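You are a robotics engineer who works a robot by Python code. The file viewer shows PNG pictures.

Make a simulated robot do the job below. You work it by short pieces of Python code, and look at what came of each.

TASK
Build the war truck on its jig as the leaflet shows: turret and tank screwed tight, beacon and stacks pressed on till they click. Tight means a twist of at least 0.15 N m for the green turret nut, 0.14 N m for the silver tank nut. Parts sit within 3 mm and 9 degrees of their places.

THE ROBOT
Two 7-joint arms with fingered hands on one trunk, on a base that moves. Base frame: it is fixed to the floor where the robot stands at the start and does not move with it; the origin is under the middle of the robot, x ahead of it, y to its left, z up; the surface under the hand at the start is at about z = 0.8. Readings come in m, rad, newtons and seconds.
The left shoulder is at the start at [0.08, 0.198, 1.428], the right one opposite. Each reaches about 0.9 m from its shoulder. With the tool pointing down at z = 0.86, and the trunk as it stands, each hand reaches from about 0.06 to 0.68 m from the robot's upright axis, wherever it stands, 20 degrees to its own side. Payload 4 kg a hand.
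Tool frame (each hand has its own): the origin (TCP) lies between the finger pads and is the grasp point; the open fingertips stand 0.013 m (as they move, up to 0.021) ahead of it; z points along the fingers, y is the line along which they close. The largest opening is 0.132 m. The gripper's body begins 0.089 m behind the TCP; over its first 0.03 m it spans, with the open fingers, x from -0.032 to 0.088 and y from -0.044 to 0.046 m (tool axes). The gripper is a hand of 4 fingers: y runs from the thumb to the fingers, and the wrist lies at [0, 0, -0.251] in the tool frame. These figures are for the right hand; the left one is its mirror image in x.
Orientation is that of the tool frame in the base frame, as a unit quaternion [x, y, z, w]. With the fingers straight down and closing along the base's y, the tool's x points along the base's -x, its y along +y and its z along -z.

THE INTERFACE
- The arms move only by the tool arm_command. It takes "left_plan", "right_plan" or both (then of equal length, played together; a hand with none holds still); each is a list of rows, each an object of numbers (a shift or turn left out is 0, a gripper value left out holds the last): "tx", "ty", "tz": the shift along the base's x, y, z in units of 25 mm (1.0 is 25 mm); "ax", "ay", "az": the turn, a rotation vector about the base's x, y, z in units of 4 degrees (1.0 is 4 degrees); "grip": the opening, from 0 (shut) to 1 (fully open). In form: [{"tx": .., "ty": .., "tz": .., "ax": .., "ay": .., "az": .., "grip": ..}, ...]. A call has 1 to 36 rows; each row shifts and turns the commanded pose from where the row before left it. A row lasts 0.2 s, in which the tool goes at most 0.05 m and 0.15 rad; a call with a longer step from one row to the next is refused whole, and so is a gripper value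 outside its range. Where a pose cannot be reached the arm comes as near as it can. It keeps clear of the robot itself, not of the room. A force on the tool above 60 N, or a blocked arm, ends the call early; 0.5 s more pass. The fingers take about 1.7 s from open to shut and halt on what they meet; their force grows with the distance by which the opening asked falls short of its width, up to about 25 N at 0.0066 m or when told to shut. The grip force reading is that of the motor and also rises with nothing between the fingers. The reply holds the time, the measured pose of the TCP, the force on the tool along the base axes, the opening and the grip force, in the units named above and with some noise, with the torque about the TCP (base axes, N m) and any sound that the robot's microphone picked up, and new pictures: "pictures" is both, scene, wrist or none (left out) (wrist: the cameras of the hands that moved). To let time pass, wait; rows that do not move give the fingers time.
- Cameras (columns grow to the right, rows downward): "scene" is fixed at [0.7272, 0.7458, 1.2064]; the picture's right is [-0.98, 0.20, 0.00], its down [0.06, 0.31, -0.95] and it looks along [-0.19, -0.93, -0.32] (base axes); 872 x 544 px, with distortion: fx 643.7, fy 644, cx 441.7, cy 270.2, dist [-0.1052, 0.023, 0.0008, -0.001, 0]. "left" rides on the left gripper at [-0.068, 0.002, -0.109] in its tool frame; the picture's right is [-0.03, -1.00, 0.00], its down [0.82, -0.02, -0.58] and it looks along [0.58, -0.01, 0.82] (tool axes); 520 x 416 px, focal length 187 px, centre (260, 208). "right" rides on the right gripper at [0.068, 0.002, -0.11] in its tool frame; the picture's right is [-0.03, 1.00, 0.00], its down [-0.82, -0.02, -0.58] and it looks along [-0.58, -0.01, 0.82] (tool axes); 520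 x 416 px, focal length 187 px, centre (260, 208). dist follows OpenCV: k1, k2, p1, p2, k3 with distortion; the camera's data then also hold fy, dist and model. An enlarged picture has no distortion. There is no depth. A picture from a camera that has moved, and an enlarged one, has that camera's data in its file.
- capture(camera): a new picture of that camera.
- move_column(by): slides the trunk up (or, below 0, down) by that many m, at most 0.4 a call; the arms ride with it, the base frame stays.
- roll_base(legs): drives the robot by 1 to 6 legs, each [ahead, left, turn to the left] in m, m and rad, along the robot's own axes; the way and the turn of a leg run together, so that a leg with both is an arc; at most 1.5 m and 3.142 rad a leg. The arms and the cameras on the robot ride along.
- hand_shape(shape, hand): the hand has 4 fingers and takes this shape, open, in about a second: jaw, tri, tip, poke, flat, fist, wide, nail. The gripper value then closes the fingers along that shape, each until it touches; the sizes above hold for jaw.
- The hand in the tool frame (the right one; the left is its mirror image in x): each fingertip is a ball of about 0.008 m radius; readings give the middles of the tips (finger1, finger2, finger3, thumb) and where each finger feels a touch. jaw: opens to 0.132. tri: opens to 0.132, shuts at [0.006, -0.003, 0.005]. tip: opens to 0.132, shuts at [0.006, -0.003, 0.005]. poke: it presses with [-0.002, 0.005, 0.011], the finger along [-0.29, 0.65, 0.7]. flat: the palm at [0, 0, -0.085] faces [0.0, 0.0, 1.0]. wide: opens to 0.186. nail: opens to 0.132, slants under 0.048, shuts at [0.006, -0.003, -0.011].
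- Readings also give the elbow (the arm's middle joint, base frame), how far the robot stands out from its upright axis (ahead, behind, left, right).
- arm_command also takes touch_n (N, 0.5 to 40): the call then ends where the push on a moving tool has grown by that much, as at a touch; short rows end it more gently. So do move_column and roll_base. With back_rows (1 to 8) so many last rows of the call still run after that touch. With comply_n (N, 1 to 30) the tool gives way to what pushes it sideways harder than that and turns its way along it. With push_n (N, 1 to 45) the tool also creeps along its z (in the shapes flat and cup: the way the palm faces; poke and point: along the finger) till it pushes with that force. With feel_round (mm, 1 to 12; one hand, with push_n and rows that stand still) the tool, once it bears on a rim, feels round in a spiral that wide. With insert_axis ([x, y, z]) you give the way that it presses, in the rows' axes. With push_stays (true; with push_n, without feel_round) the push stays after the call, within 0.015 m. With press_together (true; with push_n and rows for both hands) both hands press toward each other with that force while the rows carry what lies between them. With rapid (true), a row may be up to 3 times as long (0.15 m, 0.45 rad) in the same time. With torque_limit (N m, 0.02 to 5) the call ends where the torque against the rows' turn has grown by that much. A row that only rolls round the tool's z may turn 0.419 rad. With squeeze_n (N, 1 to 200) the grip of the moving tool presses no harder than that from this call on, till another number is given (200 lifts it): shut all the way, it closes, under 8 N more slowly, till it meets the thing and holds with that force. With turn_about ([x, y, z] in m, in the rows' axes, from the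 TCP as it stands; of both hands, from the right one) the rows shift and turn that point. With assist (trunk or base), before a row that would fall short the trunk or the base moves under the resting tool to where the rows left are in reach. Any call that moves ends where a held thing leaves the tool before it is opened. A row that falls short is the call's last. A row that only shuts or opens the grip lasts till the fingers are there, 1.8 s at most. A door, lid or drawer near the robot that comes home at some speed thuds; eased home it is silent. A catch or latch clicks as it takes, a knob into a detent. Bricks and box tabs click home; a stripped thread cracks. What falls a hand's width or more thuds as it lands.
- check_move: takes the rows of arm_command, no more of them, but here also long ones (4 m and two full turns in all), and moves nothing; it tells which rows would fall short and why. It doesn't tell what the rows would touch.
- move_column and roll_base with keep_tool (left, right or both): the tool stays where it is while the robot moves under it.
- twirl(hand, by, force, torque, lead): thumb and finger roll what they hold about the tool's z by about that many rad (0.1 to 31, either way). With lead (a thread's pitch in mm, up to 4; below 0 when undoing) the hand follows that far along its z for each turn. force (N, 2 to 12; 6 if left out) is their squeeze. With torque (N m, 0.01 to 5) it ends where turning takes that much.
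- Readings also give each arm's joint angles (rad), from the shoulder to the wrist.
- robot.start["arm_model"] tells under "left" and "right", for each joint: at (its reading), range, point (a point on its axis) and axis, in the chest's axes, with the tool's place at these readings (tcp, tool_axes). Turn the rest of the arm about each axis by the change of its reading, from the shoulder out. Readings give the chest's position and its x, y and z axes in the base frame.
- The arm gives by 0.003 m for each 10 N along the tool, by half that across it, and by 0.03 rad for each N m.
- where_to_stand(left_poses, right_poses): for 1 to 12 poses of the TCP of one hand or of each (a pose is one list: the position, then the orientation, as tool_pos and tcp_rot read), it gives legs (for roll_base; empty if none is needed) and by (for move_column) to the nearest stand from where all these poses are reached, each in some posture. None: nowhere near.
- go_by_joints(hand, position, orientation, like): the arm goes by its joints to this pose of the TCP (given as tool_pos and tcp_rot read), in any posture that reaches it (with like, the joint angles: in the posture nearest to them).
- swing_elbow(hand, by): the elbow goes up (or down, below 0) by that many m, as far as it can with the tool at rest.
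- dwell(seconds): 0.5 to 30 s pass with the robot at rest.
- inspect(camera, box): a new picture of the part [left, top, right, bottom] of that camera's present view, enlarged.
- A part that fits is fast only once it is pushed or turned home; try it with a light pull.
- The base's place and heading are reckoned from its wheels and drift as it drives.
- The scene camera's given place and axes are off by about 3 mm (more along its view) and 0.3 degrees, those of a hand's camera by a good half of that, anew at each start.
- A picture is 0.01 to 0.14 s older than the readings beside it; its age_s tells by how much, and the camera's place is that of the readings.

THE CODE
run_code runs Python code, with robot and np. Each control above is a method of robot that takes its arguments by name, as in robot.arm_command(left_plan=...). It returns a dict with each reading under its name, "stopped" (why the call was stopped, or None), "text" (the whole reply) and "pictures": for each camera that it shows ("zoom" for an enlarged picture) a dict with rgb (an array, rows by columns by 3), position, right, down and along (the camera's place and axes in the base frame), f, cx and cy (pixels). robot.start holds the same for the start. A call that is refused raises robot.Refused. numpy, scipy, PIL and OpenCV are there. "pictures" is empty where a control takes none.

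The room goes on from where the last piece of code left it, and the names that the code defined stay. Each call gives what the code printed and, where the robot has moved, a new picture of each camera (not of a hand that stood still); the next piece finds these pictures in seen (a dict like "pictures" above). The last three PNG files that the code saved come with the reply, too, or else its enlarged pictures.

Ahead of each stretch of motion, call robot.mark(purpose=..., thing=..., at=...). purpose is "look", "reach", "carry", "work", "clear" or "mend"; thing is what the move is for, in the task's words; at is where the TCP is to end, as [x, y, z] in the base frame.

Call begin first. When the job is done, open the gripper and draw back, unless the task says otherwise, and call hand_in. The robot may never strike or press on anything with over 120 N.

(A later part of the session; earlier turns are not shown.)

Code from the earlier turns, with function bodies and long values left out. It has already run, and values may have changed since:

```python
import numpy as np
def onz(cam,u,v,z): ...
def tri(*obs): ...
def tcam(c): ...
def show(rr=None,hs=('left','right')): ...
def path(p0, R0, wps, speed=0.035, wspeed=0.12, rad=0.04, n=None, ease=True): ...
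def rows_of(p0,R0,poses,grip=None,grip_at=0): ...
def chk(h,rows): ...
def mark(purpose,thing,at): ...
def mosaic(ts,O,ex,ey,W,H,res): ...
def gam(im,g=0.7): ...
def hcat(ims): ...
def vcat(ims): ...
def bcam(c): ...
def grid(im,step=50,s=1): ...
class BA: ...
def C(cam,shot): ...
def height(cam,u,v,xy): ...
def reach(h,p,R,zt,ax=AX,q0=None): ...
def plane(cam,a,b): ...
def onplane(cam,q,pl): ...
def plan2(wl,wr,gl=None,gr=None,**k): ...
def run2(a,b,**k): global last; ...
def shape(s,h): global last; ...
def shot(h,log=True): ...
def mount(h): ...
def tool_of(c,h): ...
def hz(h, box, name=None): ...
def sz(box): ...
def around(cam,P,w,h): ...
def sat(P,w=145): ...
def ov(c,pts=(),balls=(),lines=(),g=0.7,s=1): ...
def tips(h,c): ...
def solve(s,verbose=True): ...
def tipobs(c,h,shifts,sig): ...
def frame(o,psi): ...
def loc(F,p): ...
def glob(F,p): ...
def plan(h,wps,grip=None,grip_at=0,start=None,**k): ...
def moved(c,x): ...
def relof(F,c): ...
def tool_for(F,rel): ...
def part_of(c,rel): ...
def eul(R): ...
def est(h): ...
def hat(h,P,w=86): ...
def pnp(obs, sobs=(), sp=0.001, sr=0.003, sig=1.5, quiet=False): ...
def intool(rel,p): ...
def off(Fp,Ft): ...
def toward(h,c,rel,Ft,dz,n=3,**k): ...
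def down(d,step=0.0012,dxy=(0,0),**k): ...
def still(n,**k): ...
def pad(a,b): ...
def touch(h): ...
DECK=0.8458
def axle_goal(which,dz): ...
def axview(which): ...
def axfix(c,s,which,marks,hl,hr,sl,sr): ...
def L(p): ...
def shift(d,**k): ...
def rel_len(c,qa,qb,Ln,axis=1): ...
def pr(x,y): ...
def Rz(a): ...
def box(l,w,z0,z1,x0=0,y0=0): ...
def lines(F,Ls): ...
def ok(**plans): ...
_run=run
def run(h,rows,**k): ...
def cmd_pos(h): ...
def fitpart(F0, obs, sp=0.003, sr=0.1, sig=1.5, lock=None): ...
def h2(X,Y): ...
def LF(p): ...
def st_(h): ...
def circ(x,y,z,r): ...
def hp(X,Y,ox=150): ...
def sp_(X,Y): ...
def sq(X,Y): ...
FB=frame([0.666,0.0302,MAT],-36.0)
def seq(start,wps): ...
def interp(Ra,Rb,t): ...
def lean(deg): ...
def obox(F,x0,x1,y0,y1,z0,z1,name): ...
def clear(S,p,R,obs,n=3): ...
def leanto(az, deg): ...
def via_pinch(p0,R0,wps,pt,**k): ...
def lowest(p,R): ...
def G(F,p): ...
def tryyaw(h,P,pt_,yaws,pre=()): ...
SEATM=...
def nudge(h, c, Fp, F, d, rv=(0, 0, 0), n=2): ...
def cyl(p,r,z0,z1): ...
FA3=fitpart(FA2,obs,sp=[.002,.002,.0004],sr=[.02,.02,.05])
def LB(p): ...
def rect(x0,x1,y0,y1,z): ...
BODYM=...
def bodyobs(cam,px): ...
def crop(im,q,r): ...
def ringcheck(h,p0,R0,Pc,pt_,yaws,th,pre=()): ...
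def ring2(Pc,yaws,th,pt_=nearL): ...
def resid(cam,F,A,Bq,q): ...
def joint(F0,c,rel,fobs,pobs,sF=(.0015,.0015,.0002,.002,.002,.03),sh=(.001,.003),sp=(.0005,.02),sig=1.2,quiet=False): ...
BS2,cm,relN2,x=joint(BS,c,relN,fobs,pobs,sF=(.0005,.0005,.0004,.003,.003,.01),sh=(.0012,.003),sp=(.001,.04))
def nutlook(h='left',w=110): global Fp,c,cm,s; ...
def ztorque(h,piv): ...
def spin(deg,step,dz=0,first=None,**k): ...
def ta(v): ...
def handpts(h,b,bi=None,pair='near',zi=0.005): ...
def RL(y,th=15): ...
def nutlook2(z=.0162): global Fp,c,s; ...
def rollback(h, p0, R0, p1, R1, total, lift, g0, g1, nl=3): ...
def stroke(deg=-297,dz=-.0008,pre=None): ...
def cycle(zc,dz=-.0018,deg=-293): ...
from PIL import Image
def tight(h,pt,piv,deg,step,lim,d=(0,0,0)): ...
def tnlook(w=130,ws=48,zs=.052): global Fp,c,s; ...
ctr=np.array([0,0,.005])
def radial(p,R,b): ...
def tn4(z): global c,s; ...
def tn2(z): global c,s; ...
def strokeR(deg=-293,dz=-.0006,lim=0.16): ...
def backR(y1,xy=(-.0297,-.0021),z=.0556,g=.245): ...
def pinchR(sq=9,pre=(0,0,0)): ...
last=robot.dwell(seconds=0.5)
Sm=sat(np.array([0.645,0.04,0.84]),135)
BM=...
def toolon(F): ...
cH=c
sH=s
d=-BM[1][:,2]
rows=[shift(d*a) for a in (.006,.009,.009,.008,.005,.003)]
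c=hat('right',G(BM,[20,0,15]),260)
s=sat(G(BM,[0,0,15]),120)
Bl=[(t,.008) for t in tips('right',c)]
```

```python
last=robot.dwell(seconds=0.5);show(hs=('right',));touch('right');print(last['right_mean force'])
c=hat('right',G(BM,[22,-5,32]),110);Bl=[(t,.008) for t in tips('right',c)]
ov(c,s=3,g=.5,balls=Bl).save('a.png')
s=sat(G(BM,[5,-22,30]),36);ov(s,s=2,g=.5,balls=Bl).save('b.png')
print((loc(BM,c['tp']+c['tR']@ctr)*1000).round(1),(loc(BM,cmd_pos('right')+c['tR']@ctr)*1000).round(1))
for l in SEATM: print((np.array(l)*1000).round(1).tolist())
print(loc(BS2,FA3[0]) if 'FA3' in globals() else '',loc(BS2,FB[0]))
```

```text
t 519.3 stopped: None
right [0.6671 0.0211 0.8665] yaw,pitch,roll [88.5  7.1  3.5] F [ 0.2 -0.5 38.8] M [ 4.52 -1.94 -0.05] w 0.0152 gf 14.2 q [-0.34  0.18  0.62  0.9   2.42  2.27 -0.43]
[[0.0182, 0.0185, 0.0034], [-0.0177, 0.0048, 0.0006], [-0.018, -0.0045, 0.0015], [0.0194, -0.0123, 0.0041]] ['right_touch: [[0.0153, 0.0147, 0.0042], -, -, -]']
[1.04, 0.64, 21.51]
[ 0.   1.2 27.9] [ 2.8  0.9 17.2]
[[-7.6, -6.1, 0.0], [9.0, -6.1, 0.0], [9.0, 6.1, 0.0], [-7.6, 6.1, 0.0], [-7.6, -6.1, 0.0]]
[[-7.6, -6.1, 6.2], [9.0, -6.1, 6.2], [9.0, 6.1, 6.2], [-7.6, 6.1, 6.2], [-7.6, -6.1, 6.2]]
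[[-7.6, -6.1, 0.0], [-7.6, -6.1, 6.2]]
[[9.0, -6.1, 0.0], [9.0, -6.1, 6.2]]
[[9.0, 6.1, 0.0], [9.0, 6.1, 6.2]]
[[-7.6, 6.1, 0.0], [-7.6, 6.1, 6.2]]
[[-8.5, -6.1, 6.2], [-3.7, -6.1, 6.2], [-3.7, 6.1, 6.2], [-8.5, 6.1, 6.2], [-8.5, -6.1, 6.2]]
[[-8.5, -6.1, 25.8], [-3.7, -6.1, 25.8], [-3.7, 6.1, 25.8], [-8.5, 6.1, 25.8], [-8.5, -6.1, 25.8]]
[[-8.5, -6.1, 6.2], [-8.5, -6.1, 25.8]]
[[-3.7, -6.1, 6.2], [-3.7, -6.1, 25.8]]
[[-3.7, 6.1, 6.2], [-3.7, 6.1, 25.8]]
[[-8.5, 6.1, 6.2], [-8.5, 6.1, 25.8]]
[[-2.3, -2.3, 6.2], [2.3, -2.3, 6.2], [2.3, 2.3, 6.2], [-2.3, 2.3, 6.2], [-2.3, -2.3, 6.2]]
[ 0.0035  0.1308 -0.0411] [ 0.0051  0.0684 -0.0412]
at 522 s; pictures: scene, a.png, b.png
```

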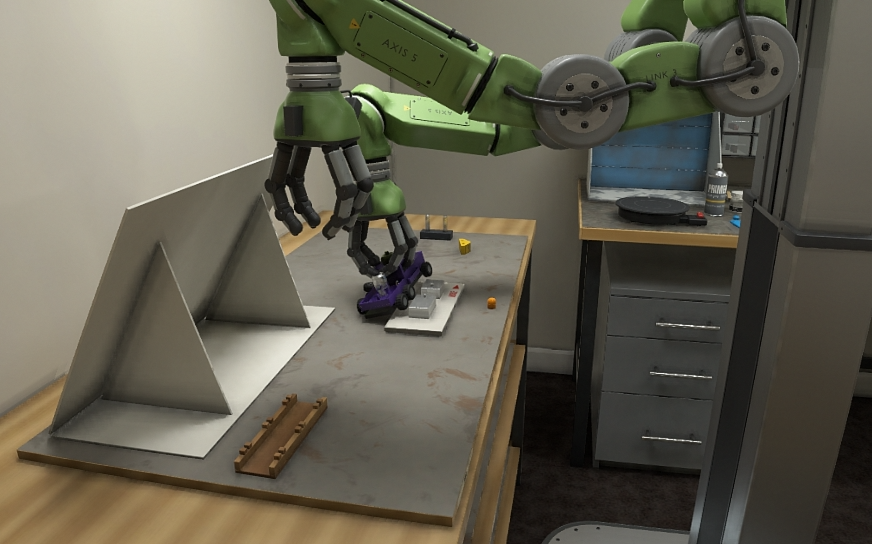

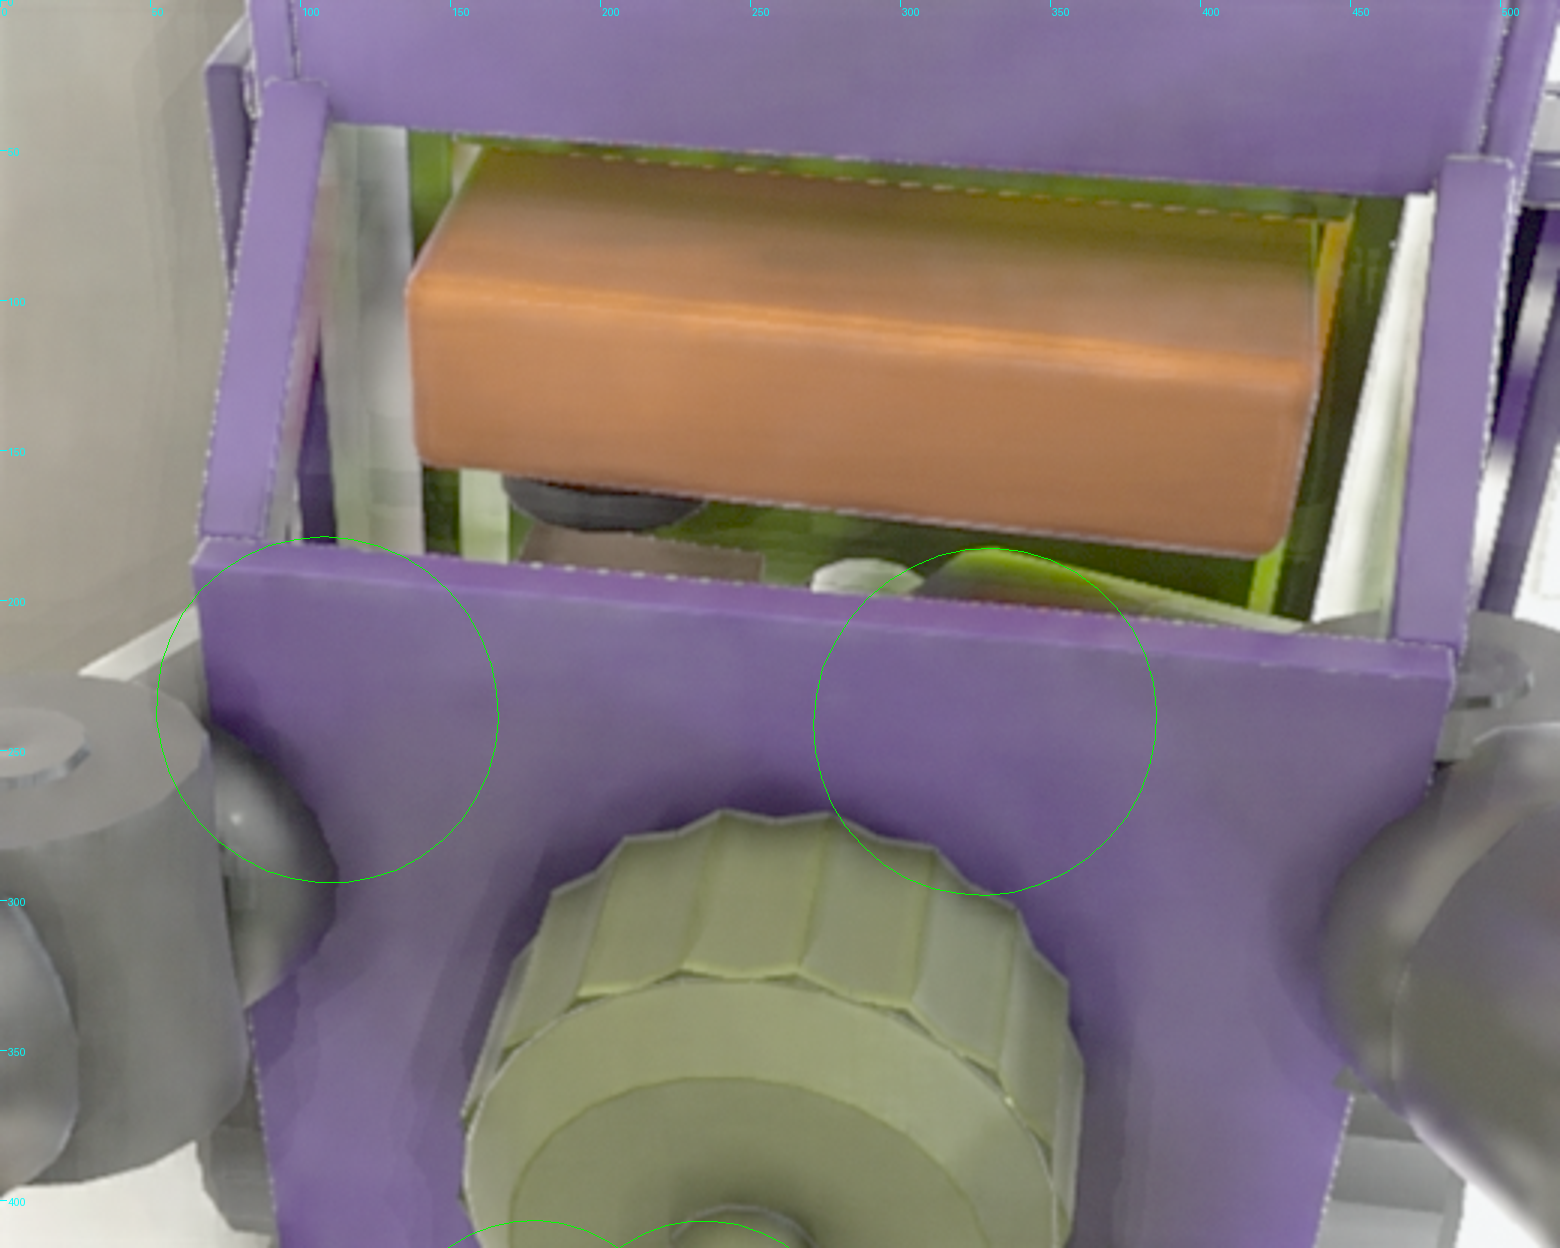

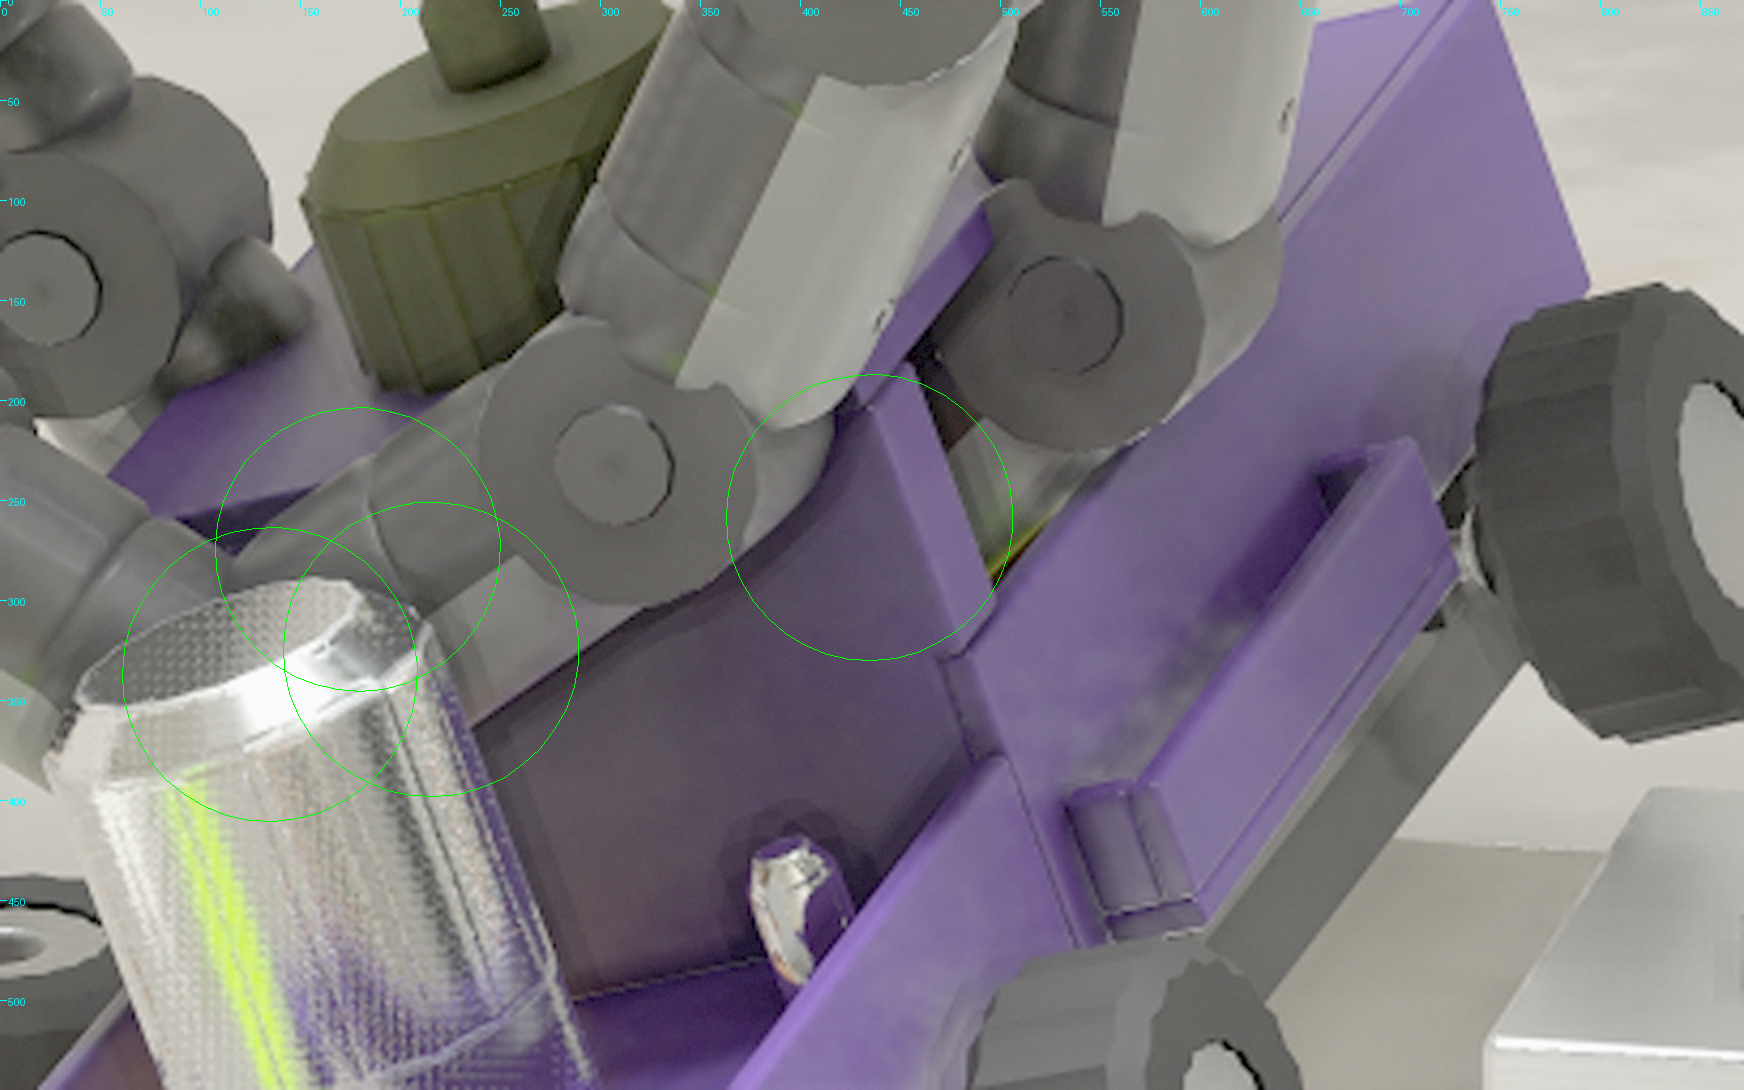

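```python
u_=BM[1][:,2]
rows=[dict(shift(u_*.003),grip=.15),dict(shift(u_*.003),grip=.18),dict(shift(u_*.002),grip=.21),dict(shift(u_*.001),grip=.24),dict(grip=.27),dict(grip=.30),dict(grip=.33),dict(grip=.37),dict(grip=.42),dict(grip=.48),dict(grip=.54),{},{},{}]
_run('right',rows);touch('right');print(last['right_mean force'])
c=hat('right',G(BM,[20,0,15]),260);s=sat(G(BM,[0,0,15]),120);Bl=[(t,.008) for t in tips('right',c)]
ov(c,s=3,g=.65,balls=Bl).save('a.png');ov(s,s=2,g=.65,balls=Bl).save('b.png')
```

```text
t 530.2 stopped: None
right [0.6676 0.02   0.8658] yaw,pitch,roll [88.1  8.5  1. ] F [ 0.6 -0.3  0.1] M [-0.03 -0.01  0.  ] w 0.0705 gf 0.0 q [-0.36  0.2   0.63  0.86  2.37  2.3  -0.44]
["right joints allow a turn about the tool's z of: [3.491, -2.618]"]
[[0.0187, 0.0443, 0.0054], [-0.0169, 0.0446, 0.0051], [-0.0189, -0.0433, 0.0047], [0.0183, -0.0425, 0.0042]] []
[-0.15, -0.02, 0.11]
at 530 s; pictures: scene, right, a.png, b.png
```

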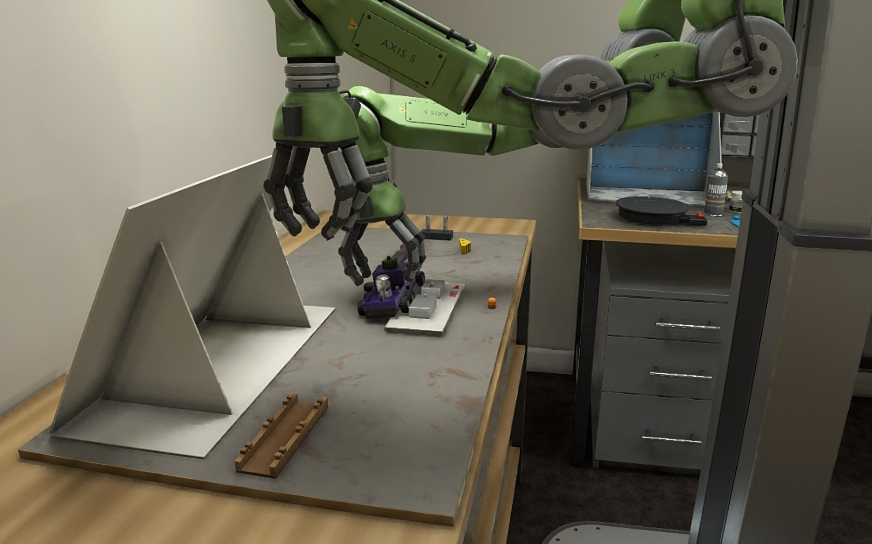

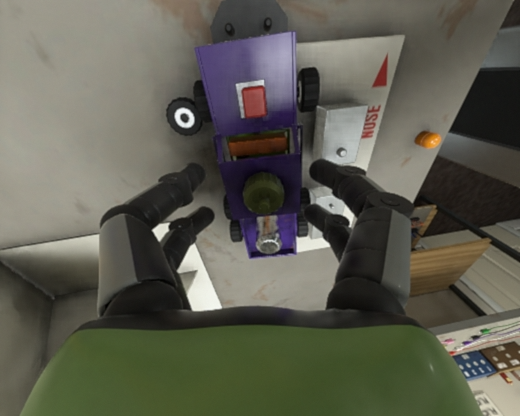

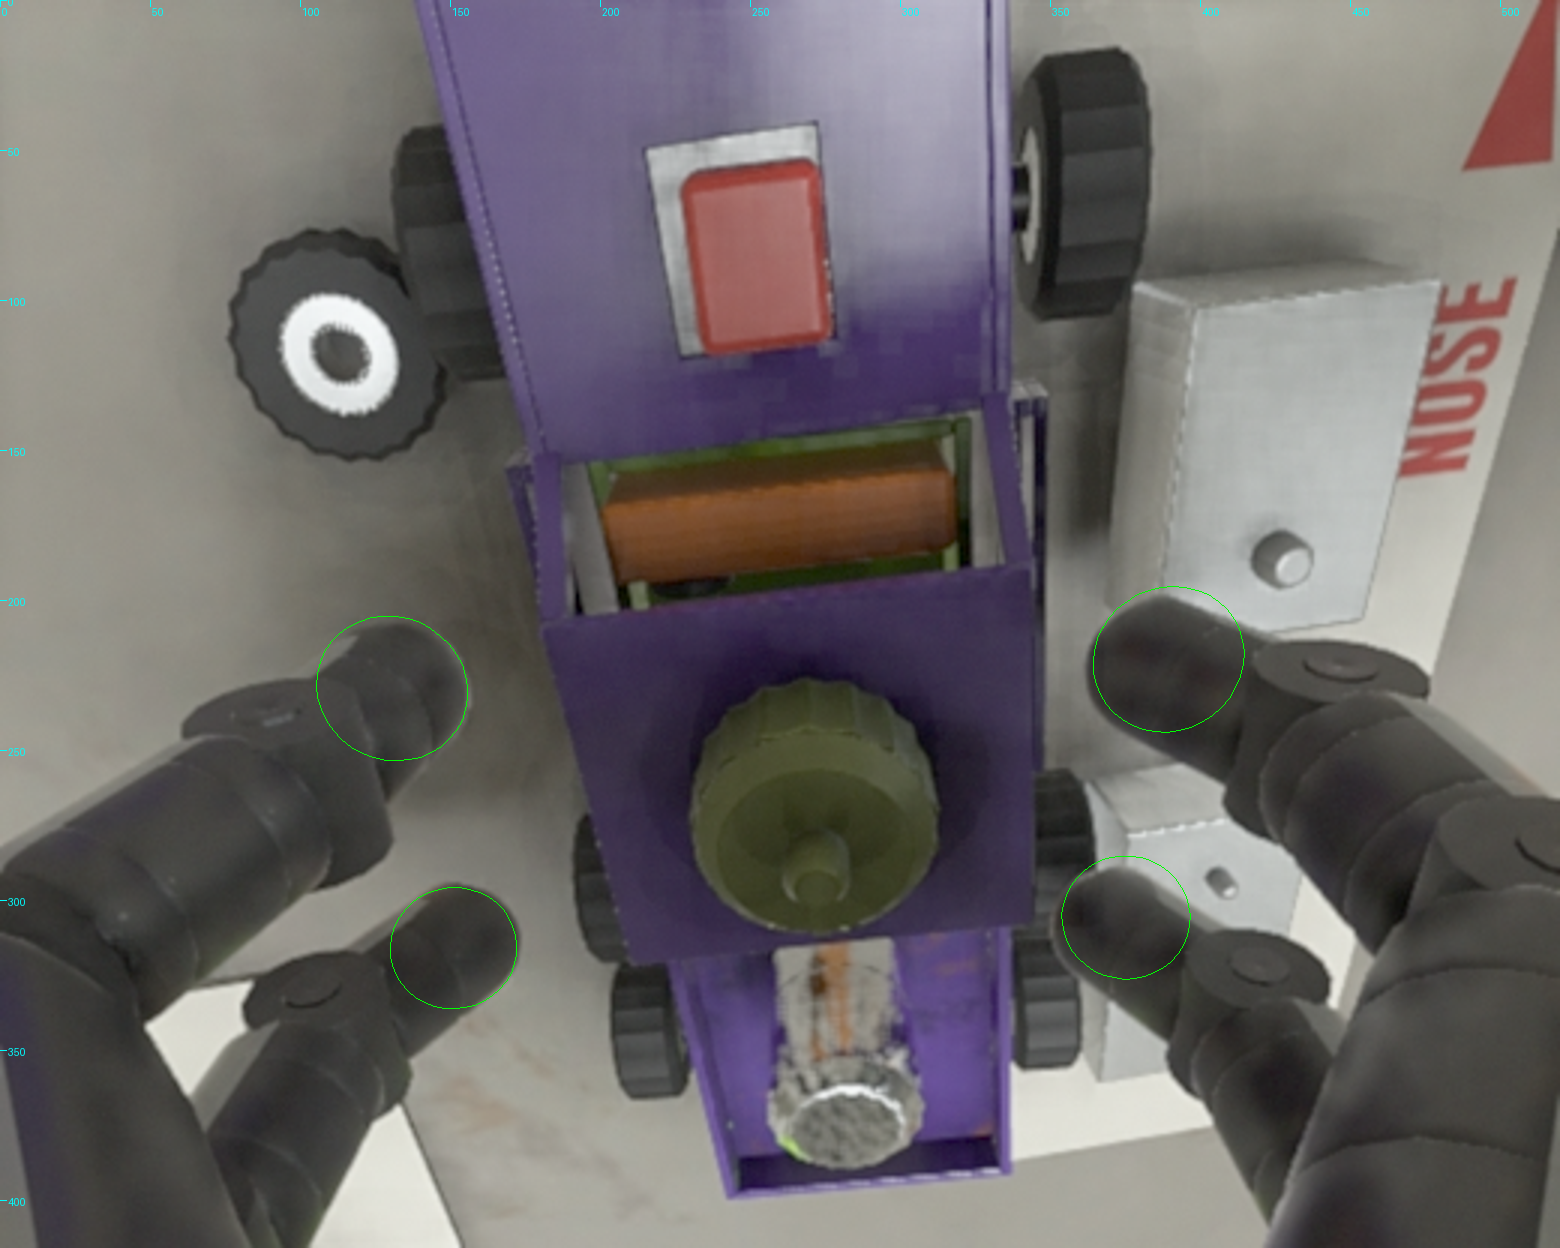

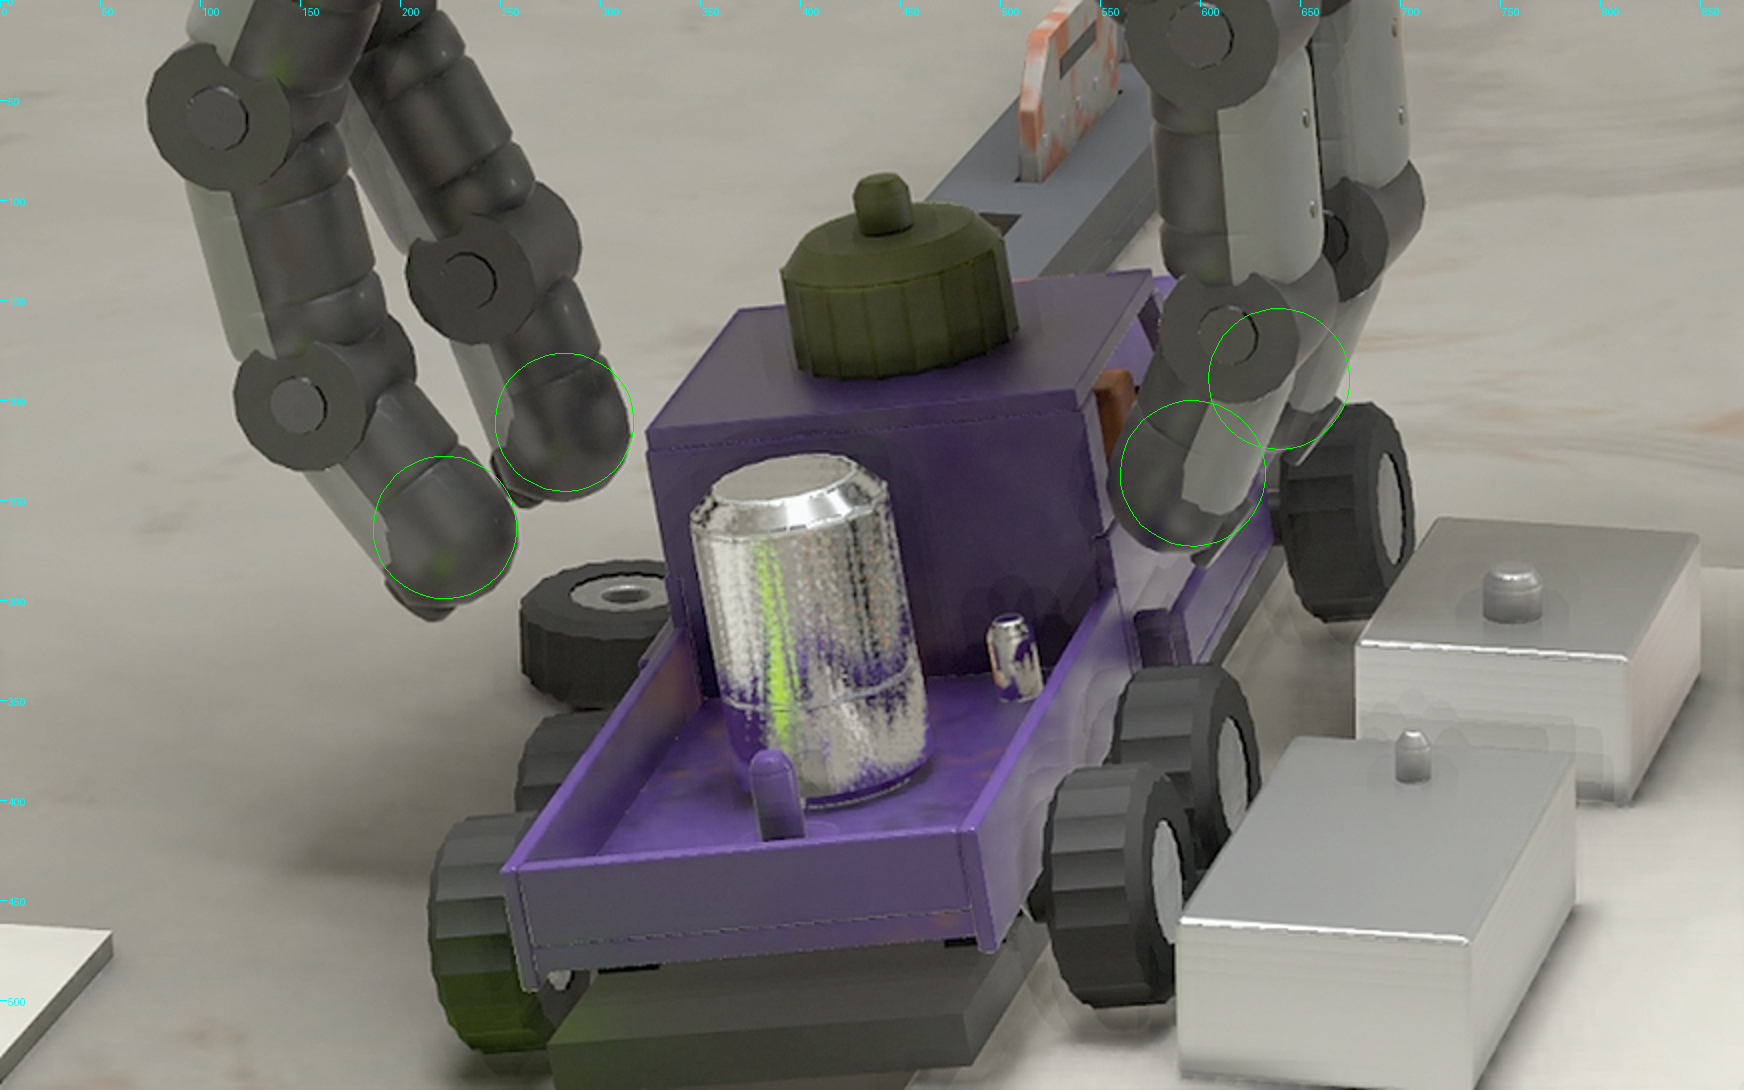

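```python
cK,sK=c,s
so=[((-23.8,24.9,36.6),(647,430)),((-23.8,-24.9,36.6),(1075,391)),((20.8,24.9,36.6),(739,309)),((20.8,-24.9,36.6),(1151,269)),((-100,25.5,12.5),(503,869)),((-100,-25.5,12.5),(977,826)),((-100,25.5,0),(527,990)),((-100,-25.5,0),(994,951))]
ho=[((20.8,24.9,36.6),(545,628)),((20.8,-24.9,36.6),(1030,566)),((-23.8,24.9,36.6),(636,966)),((-23.8,-24.9,36.6),(1032,922)),((58.8,8.2,19.3),(645,148)),((58.8,-8.2,19.3),(818,121)),((41,8.2,19.3),(680,358)),((-100,25.5,12.5),(730,1197)),((-100,-25.5,12.5),(1012,1173))]
rel0=(np.zeros(3),np.eye(3))
BM2,cm,_,x=joint(BM,cK,rel0,[(sK,A,None,np.array(q)/2) for A,q in so]+[('h',A,None,np.array(q)/3) for A,q in ho],[],sF=(.02,.02,.02,.2,.2,.2))
off(BM2,BS2);print('tool in truck',(loc(BM2,cm['tp']+cm['tR']@ctr)*1000).round(1))
print('pins before',[onz(sH,x/2,y/2,z) for x,y,z in((1557,622,.8458),(1444,802,.8458))],[tri((sH,a/2,b/2),(cH,e/3,f/3)) for a,b,e,f in((1557,622,1216,485),(1444,802,1165,864))])
print('pins now',[onz(sK,x/2,y/2,z) for x,y,z in((1512,570,.8458),(1414,736,.8458))],[tri((sK,a/2,b/2),(cm,e/3,f/3)) for a,b,e,f in((1512,570,1292,566),(1414,736,1229,886))])
Sm2=sat(np.array([0.645,0.04,0.84]),135)
a=np.array(Sm['rgb']).astype(float);b=np.array(Sm2['rgb']).astype(float)
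im=np.dstack([a.mean(2),b.mean(2),b.mean(2)]).astype(np.uint8)
Image.fromarray(im).resize((1744,1088)).save('a.png')
```

```text
res [-1.1 -0.   1.3 -1.1 -0.9  0.5  1.3  0.3  0.6  3.2 -0.6  4.3 -0.9 -1.8  0.6 -2.2 -1.1  0.1  1.7  0.1 -1.  -0.8  0.8 -0.2 -0.4  0.4  0.3  0.5 -0.3
 -0.7  0.2  0.6  0.   0.1] 
x [ -3.6 -13.3  -0.3   2.   -6.7  96.4   0.3  -0.6   1.3   0.5   0.    0.1   0.    0.    0.    0.    0.    0. ]
part vs place: mm [ 25.12  59.88 -19.95] deg [-8.07  0.43  2.51]
tool in truck [-9.4  4.8 28.8]
pins before [array([0.5971, 0.0049, 0.8458]), array([0.5965, 0.0584, 0.8458])] [(array([0.5973, 0.0032, 0.8453]), [0.0002, 0.0002]), (array([0.5967, 0.0556, 0.8449]), [0.0005, 0.0005])]
pins now [array([0.5942, 0.0036, 0.8458]), array([0.5931, 0.0574, 0.8458])] [(array([0.5946, 0.0025, 0.8454]), [0.0001, 0.0001]), (array([0.5937, 0.0547, 0.8448]), [0.0001, 0.0001])]
at 530 s; pictures: a.png
```

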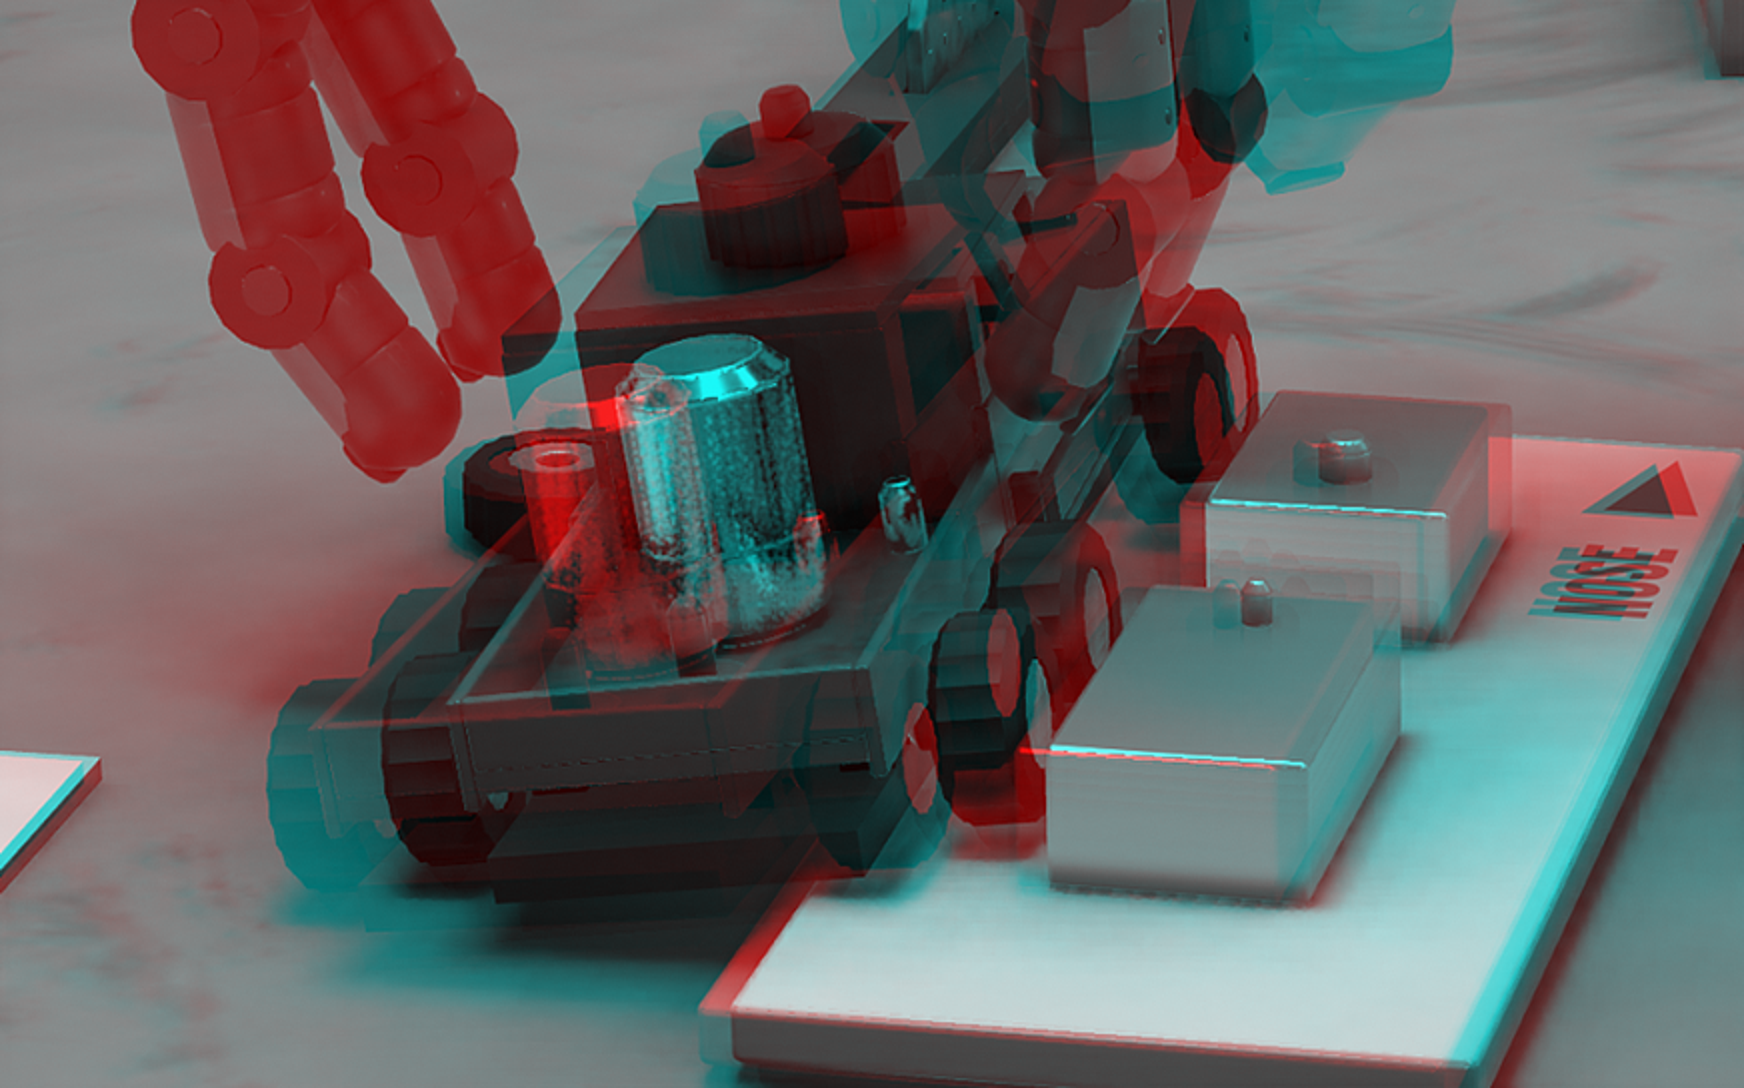

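```python
SH=np.array([-.003,-.0009,0])
FJ3=frame([0.5946,0.0028,DECK],0.9)
Rg=toolon(BM2);bias=cm['tp']-cK['tp'];print('cam pose bias',bias*1000)
pg=G(BM2,[-1.2,0,34.3])-Rg@ctr-bias*.7
p0,R0=st_('right')
mark('mend','war truck',pg)
rows=rows_of(p0,R0,path(p0,R0,[(pg,Rg)],n=4));rows[1]['grip']=.46
run('right',rows+[{},{}]);touch('right')
c=hat('right',G(BM2,[10,0,25]),200);s=sat(G(BM2,[0,0,25]),72);Bl=[(t,.008) for t in tips('right',c)]
ov(c,s=3,g=.65,balls=Bl,lines=lines(BM2,BODYM)).save('a.png');ov(s,s=2,g=.65,balls=Bl,lines=lines(BM2,BODYM[:1])).save('b.png')
print((loc(BM2,c['tp']+c['tR']@ctr)*1000).round(1))
```

```text
cam pose bias [ 0.2971 -0.5704  1.3475]
t 531.5 stopped: None
right [0.6637 0.0122 0.8727] yaw,pitch,roll [93.9  8.3  0.1] F [-0.2 -0.1  0. ] M [ 0.03  0.   -0.03] w 0.0598 gf 0.0 q [-0.35  0.16  0.69  0.86  2.33  2.34 -0.57]
["right joints allow a turn about the tool's z of: [3.665, -2.618]"]
[[0.0182, 0.0381, 0.0044], [-0.0166, 0.0378, 0.0062], [-0.0178, -0.0385, 0.0057], [0.0182, -0.0387, 0.0058]] []
[-2.3  0.1 33.8]
at 532 s; pictures: scene, right, a.png, b.png
```

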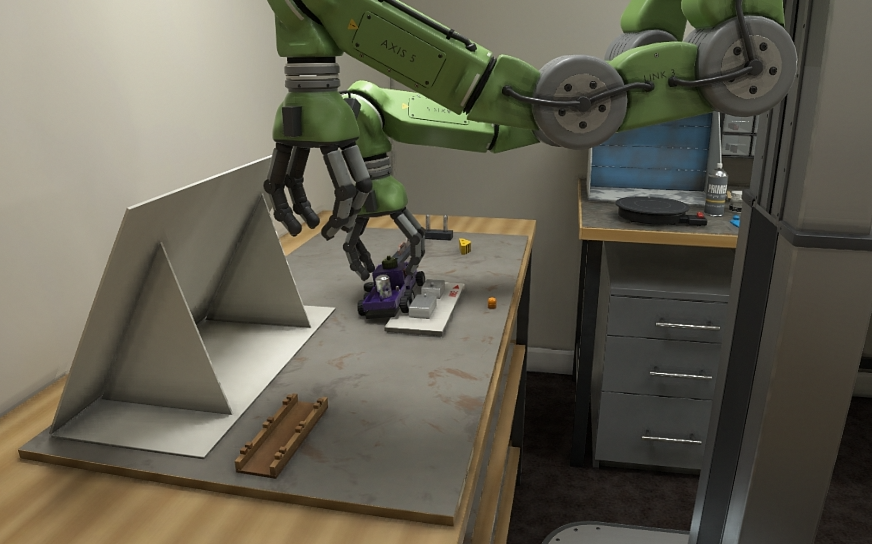

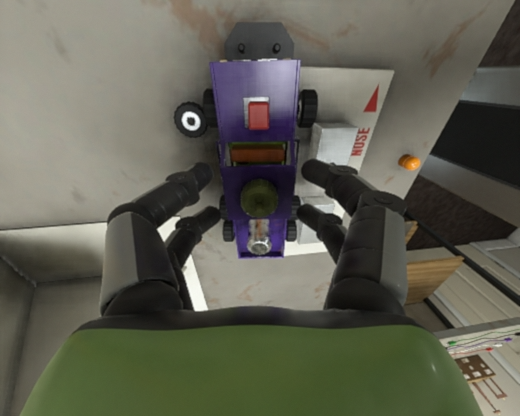

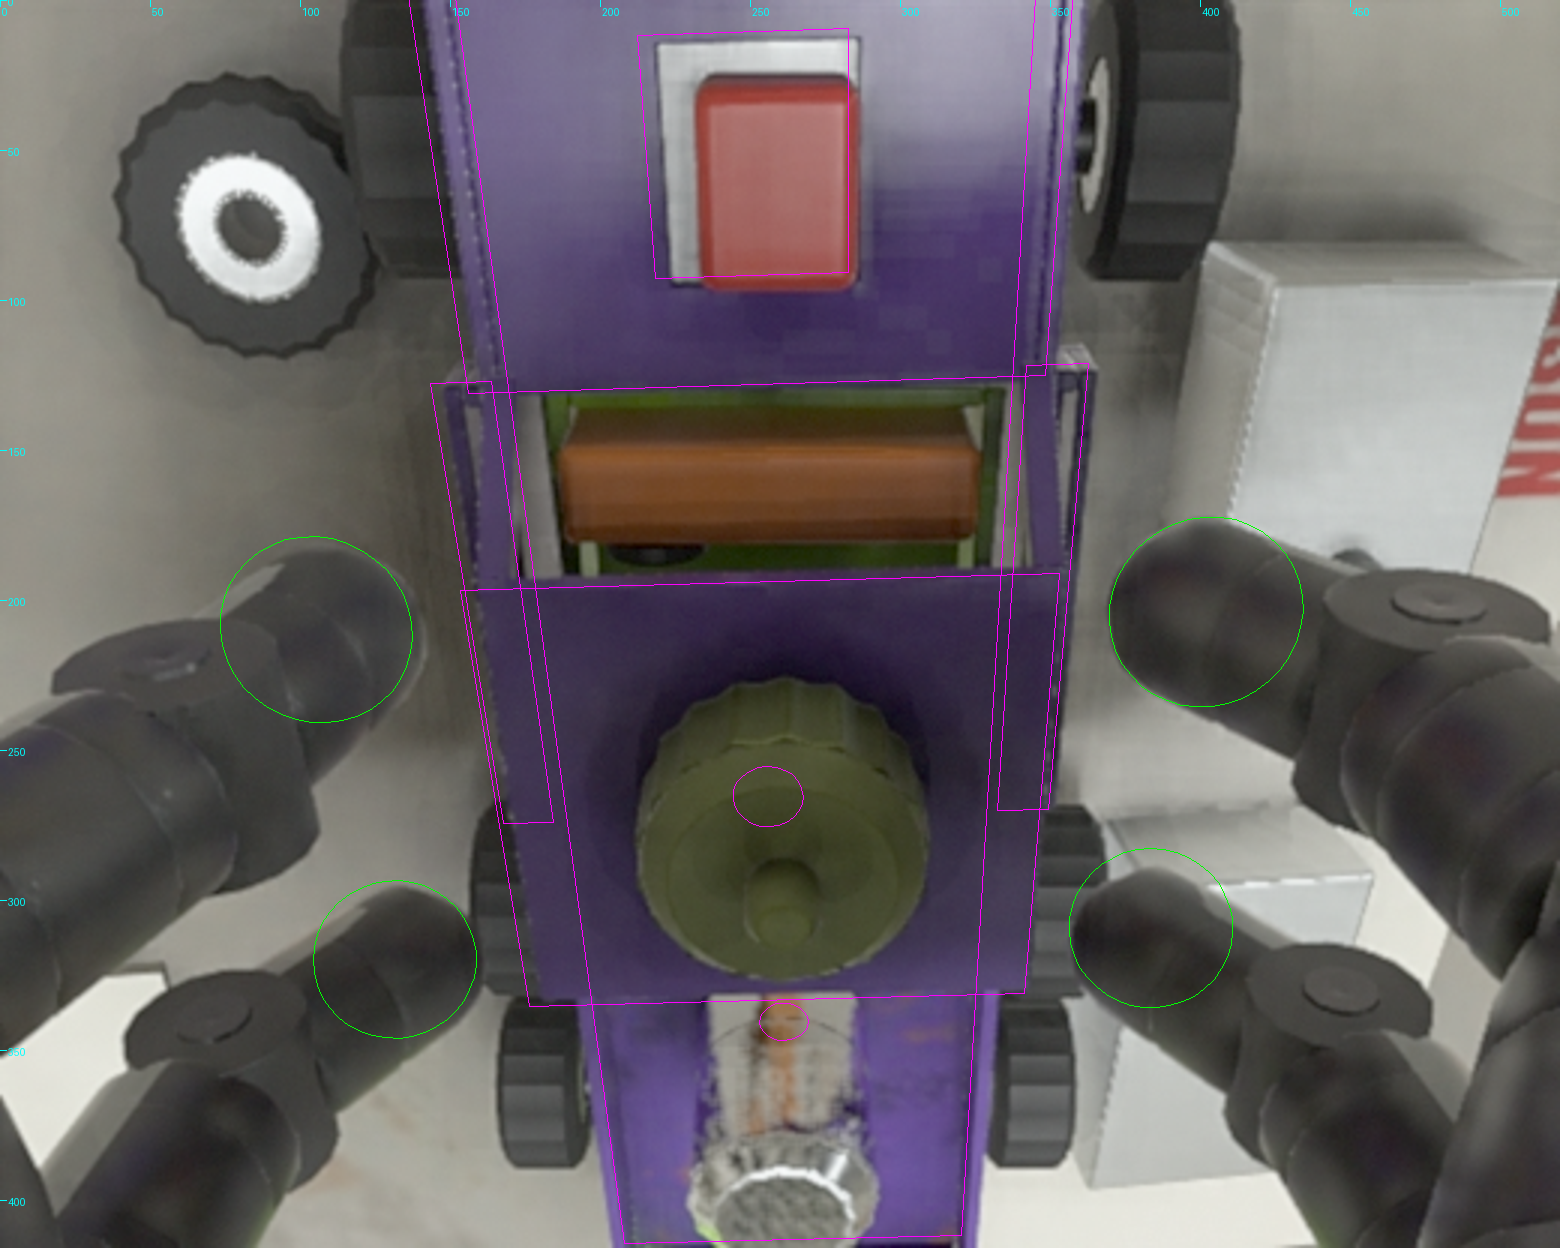

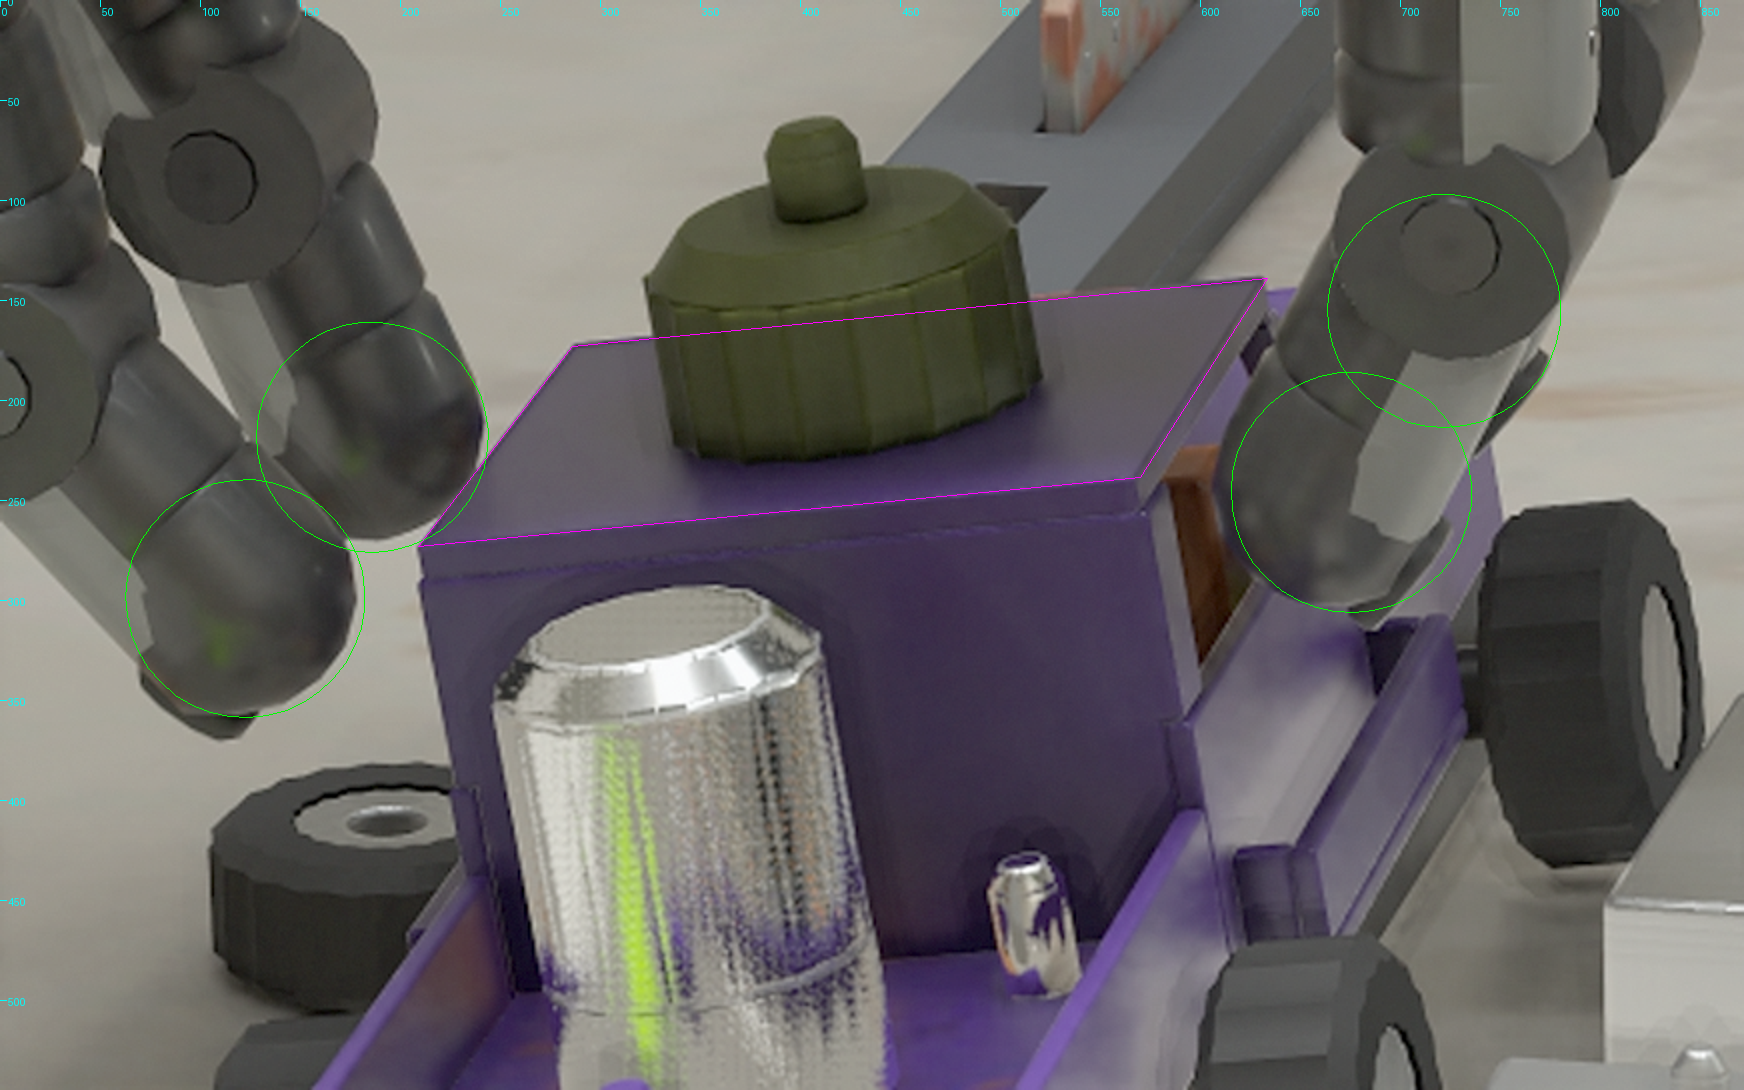

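```python
_run('right',[dict(grip=.385),dict(grip=.342),{},{},{},{}],squeeze_n=14);touch('right');print(last['right_mean force'])
c=hat('right',G(BM2,[10,0,25]),200);s=sat(G(BM2,[0,0,25]),72);Bl=[(t,.008) for t in tips('right',c)]
hcat([ov(c,s=2,g=.65,balls=Bl,lines=lines(BM2,BODYM)),ov(s,s=1,g=.65,balls=Bl,lines=lines(BM2,BODYM[:1]))]).save('a.png')
print((loc(BM2,c['tp']+c['tR']@ctr)*1000).round(1))
```

```text
t 533.6 stopped: None
right [0.6648 0.0129 0.8793] yaw,pitch,roll [93.9  8.   0.5] F [-1.7 -1.9 20.5] M [ 0.58  0.51 -0.04] w 0.0445 gf 0.3 q [-0.35  0.17  0.7   0.86  2.33  2.35 -0.58]
["right joints allow a turn about the tool's z of: [3.665, -2.618]"]
[[0.0183, 0.0255, 0.0034], [-0.0182, 0.0269, 0.0028], [-0.0183, -0.0302, 0.005], [0.0184, -0.0294, 0.0044]] ['right_touch: [[0.022, 0.025, 0.0106], [-0.0175, 0.0257, 0.0112], -, -]']
[0.39, -0.13, 7.33]
[-3.2  0.6 40.1]
at 534 s; pictures: scene, right, a.png
```

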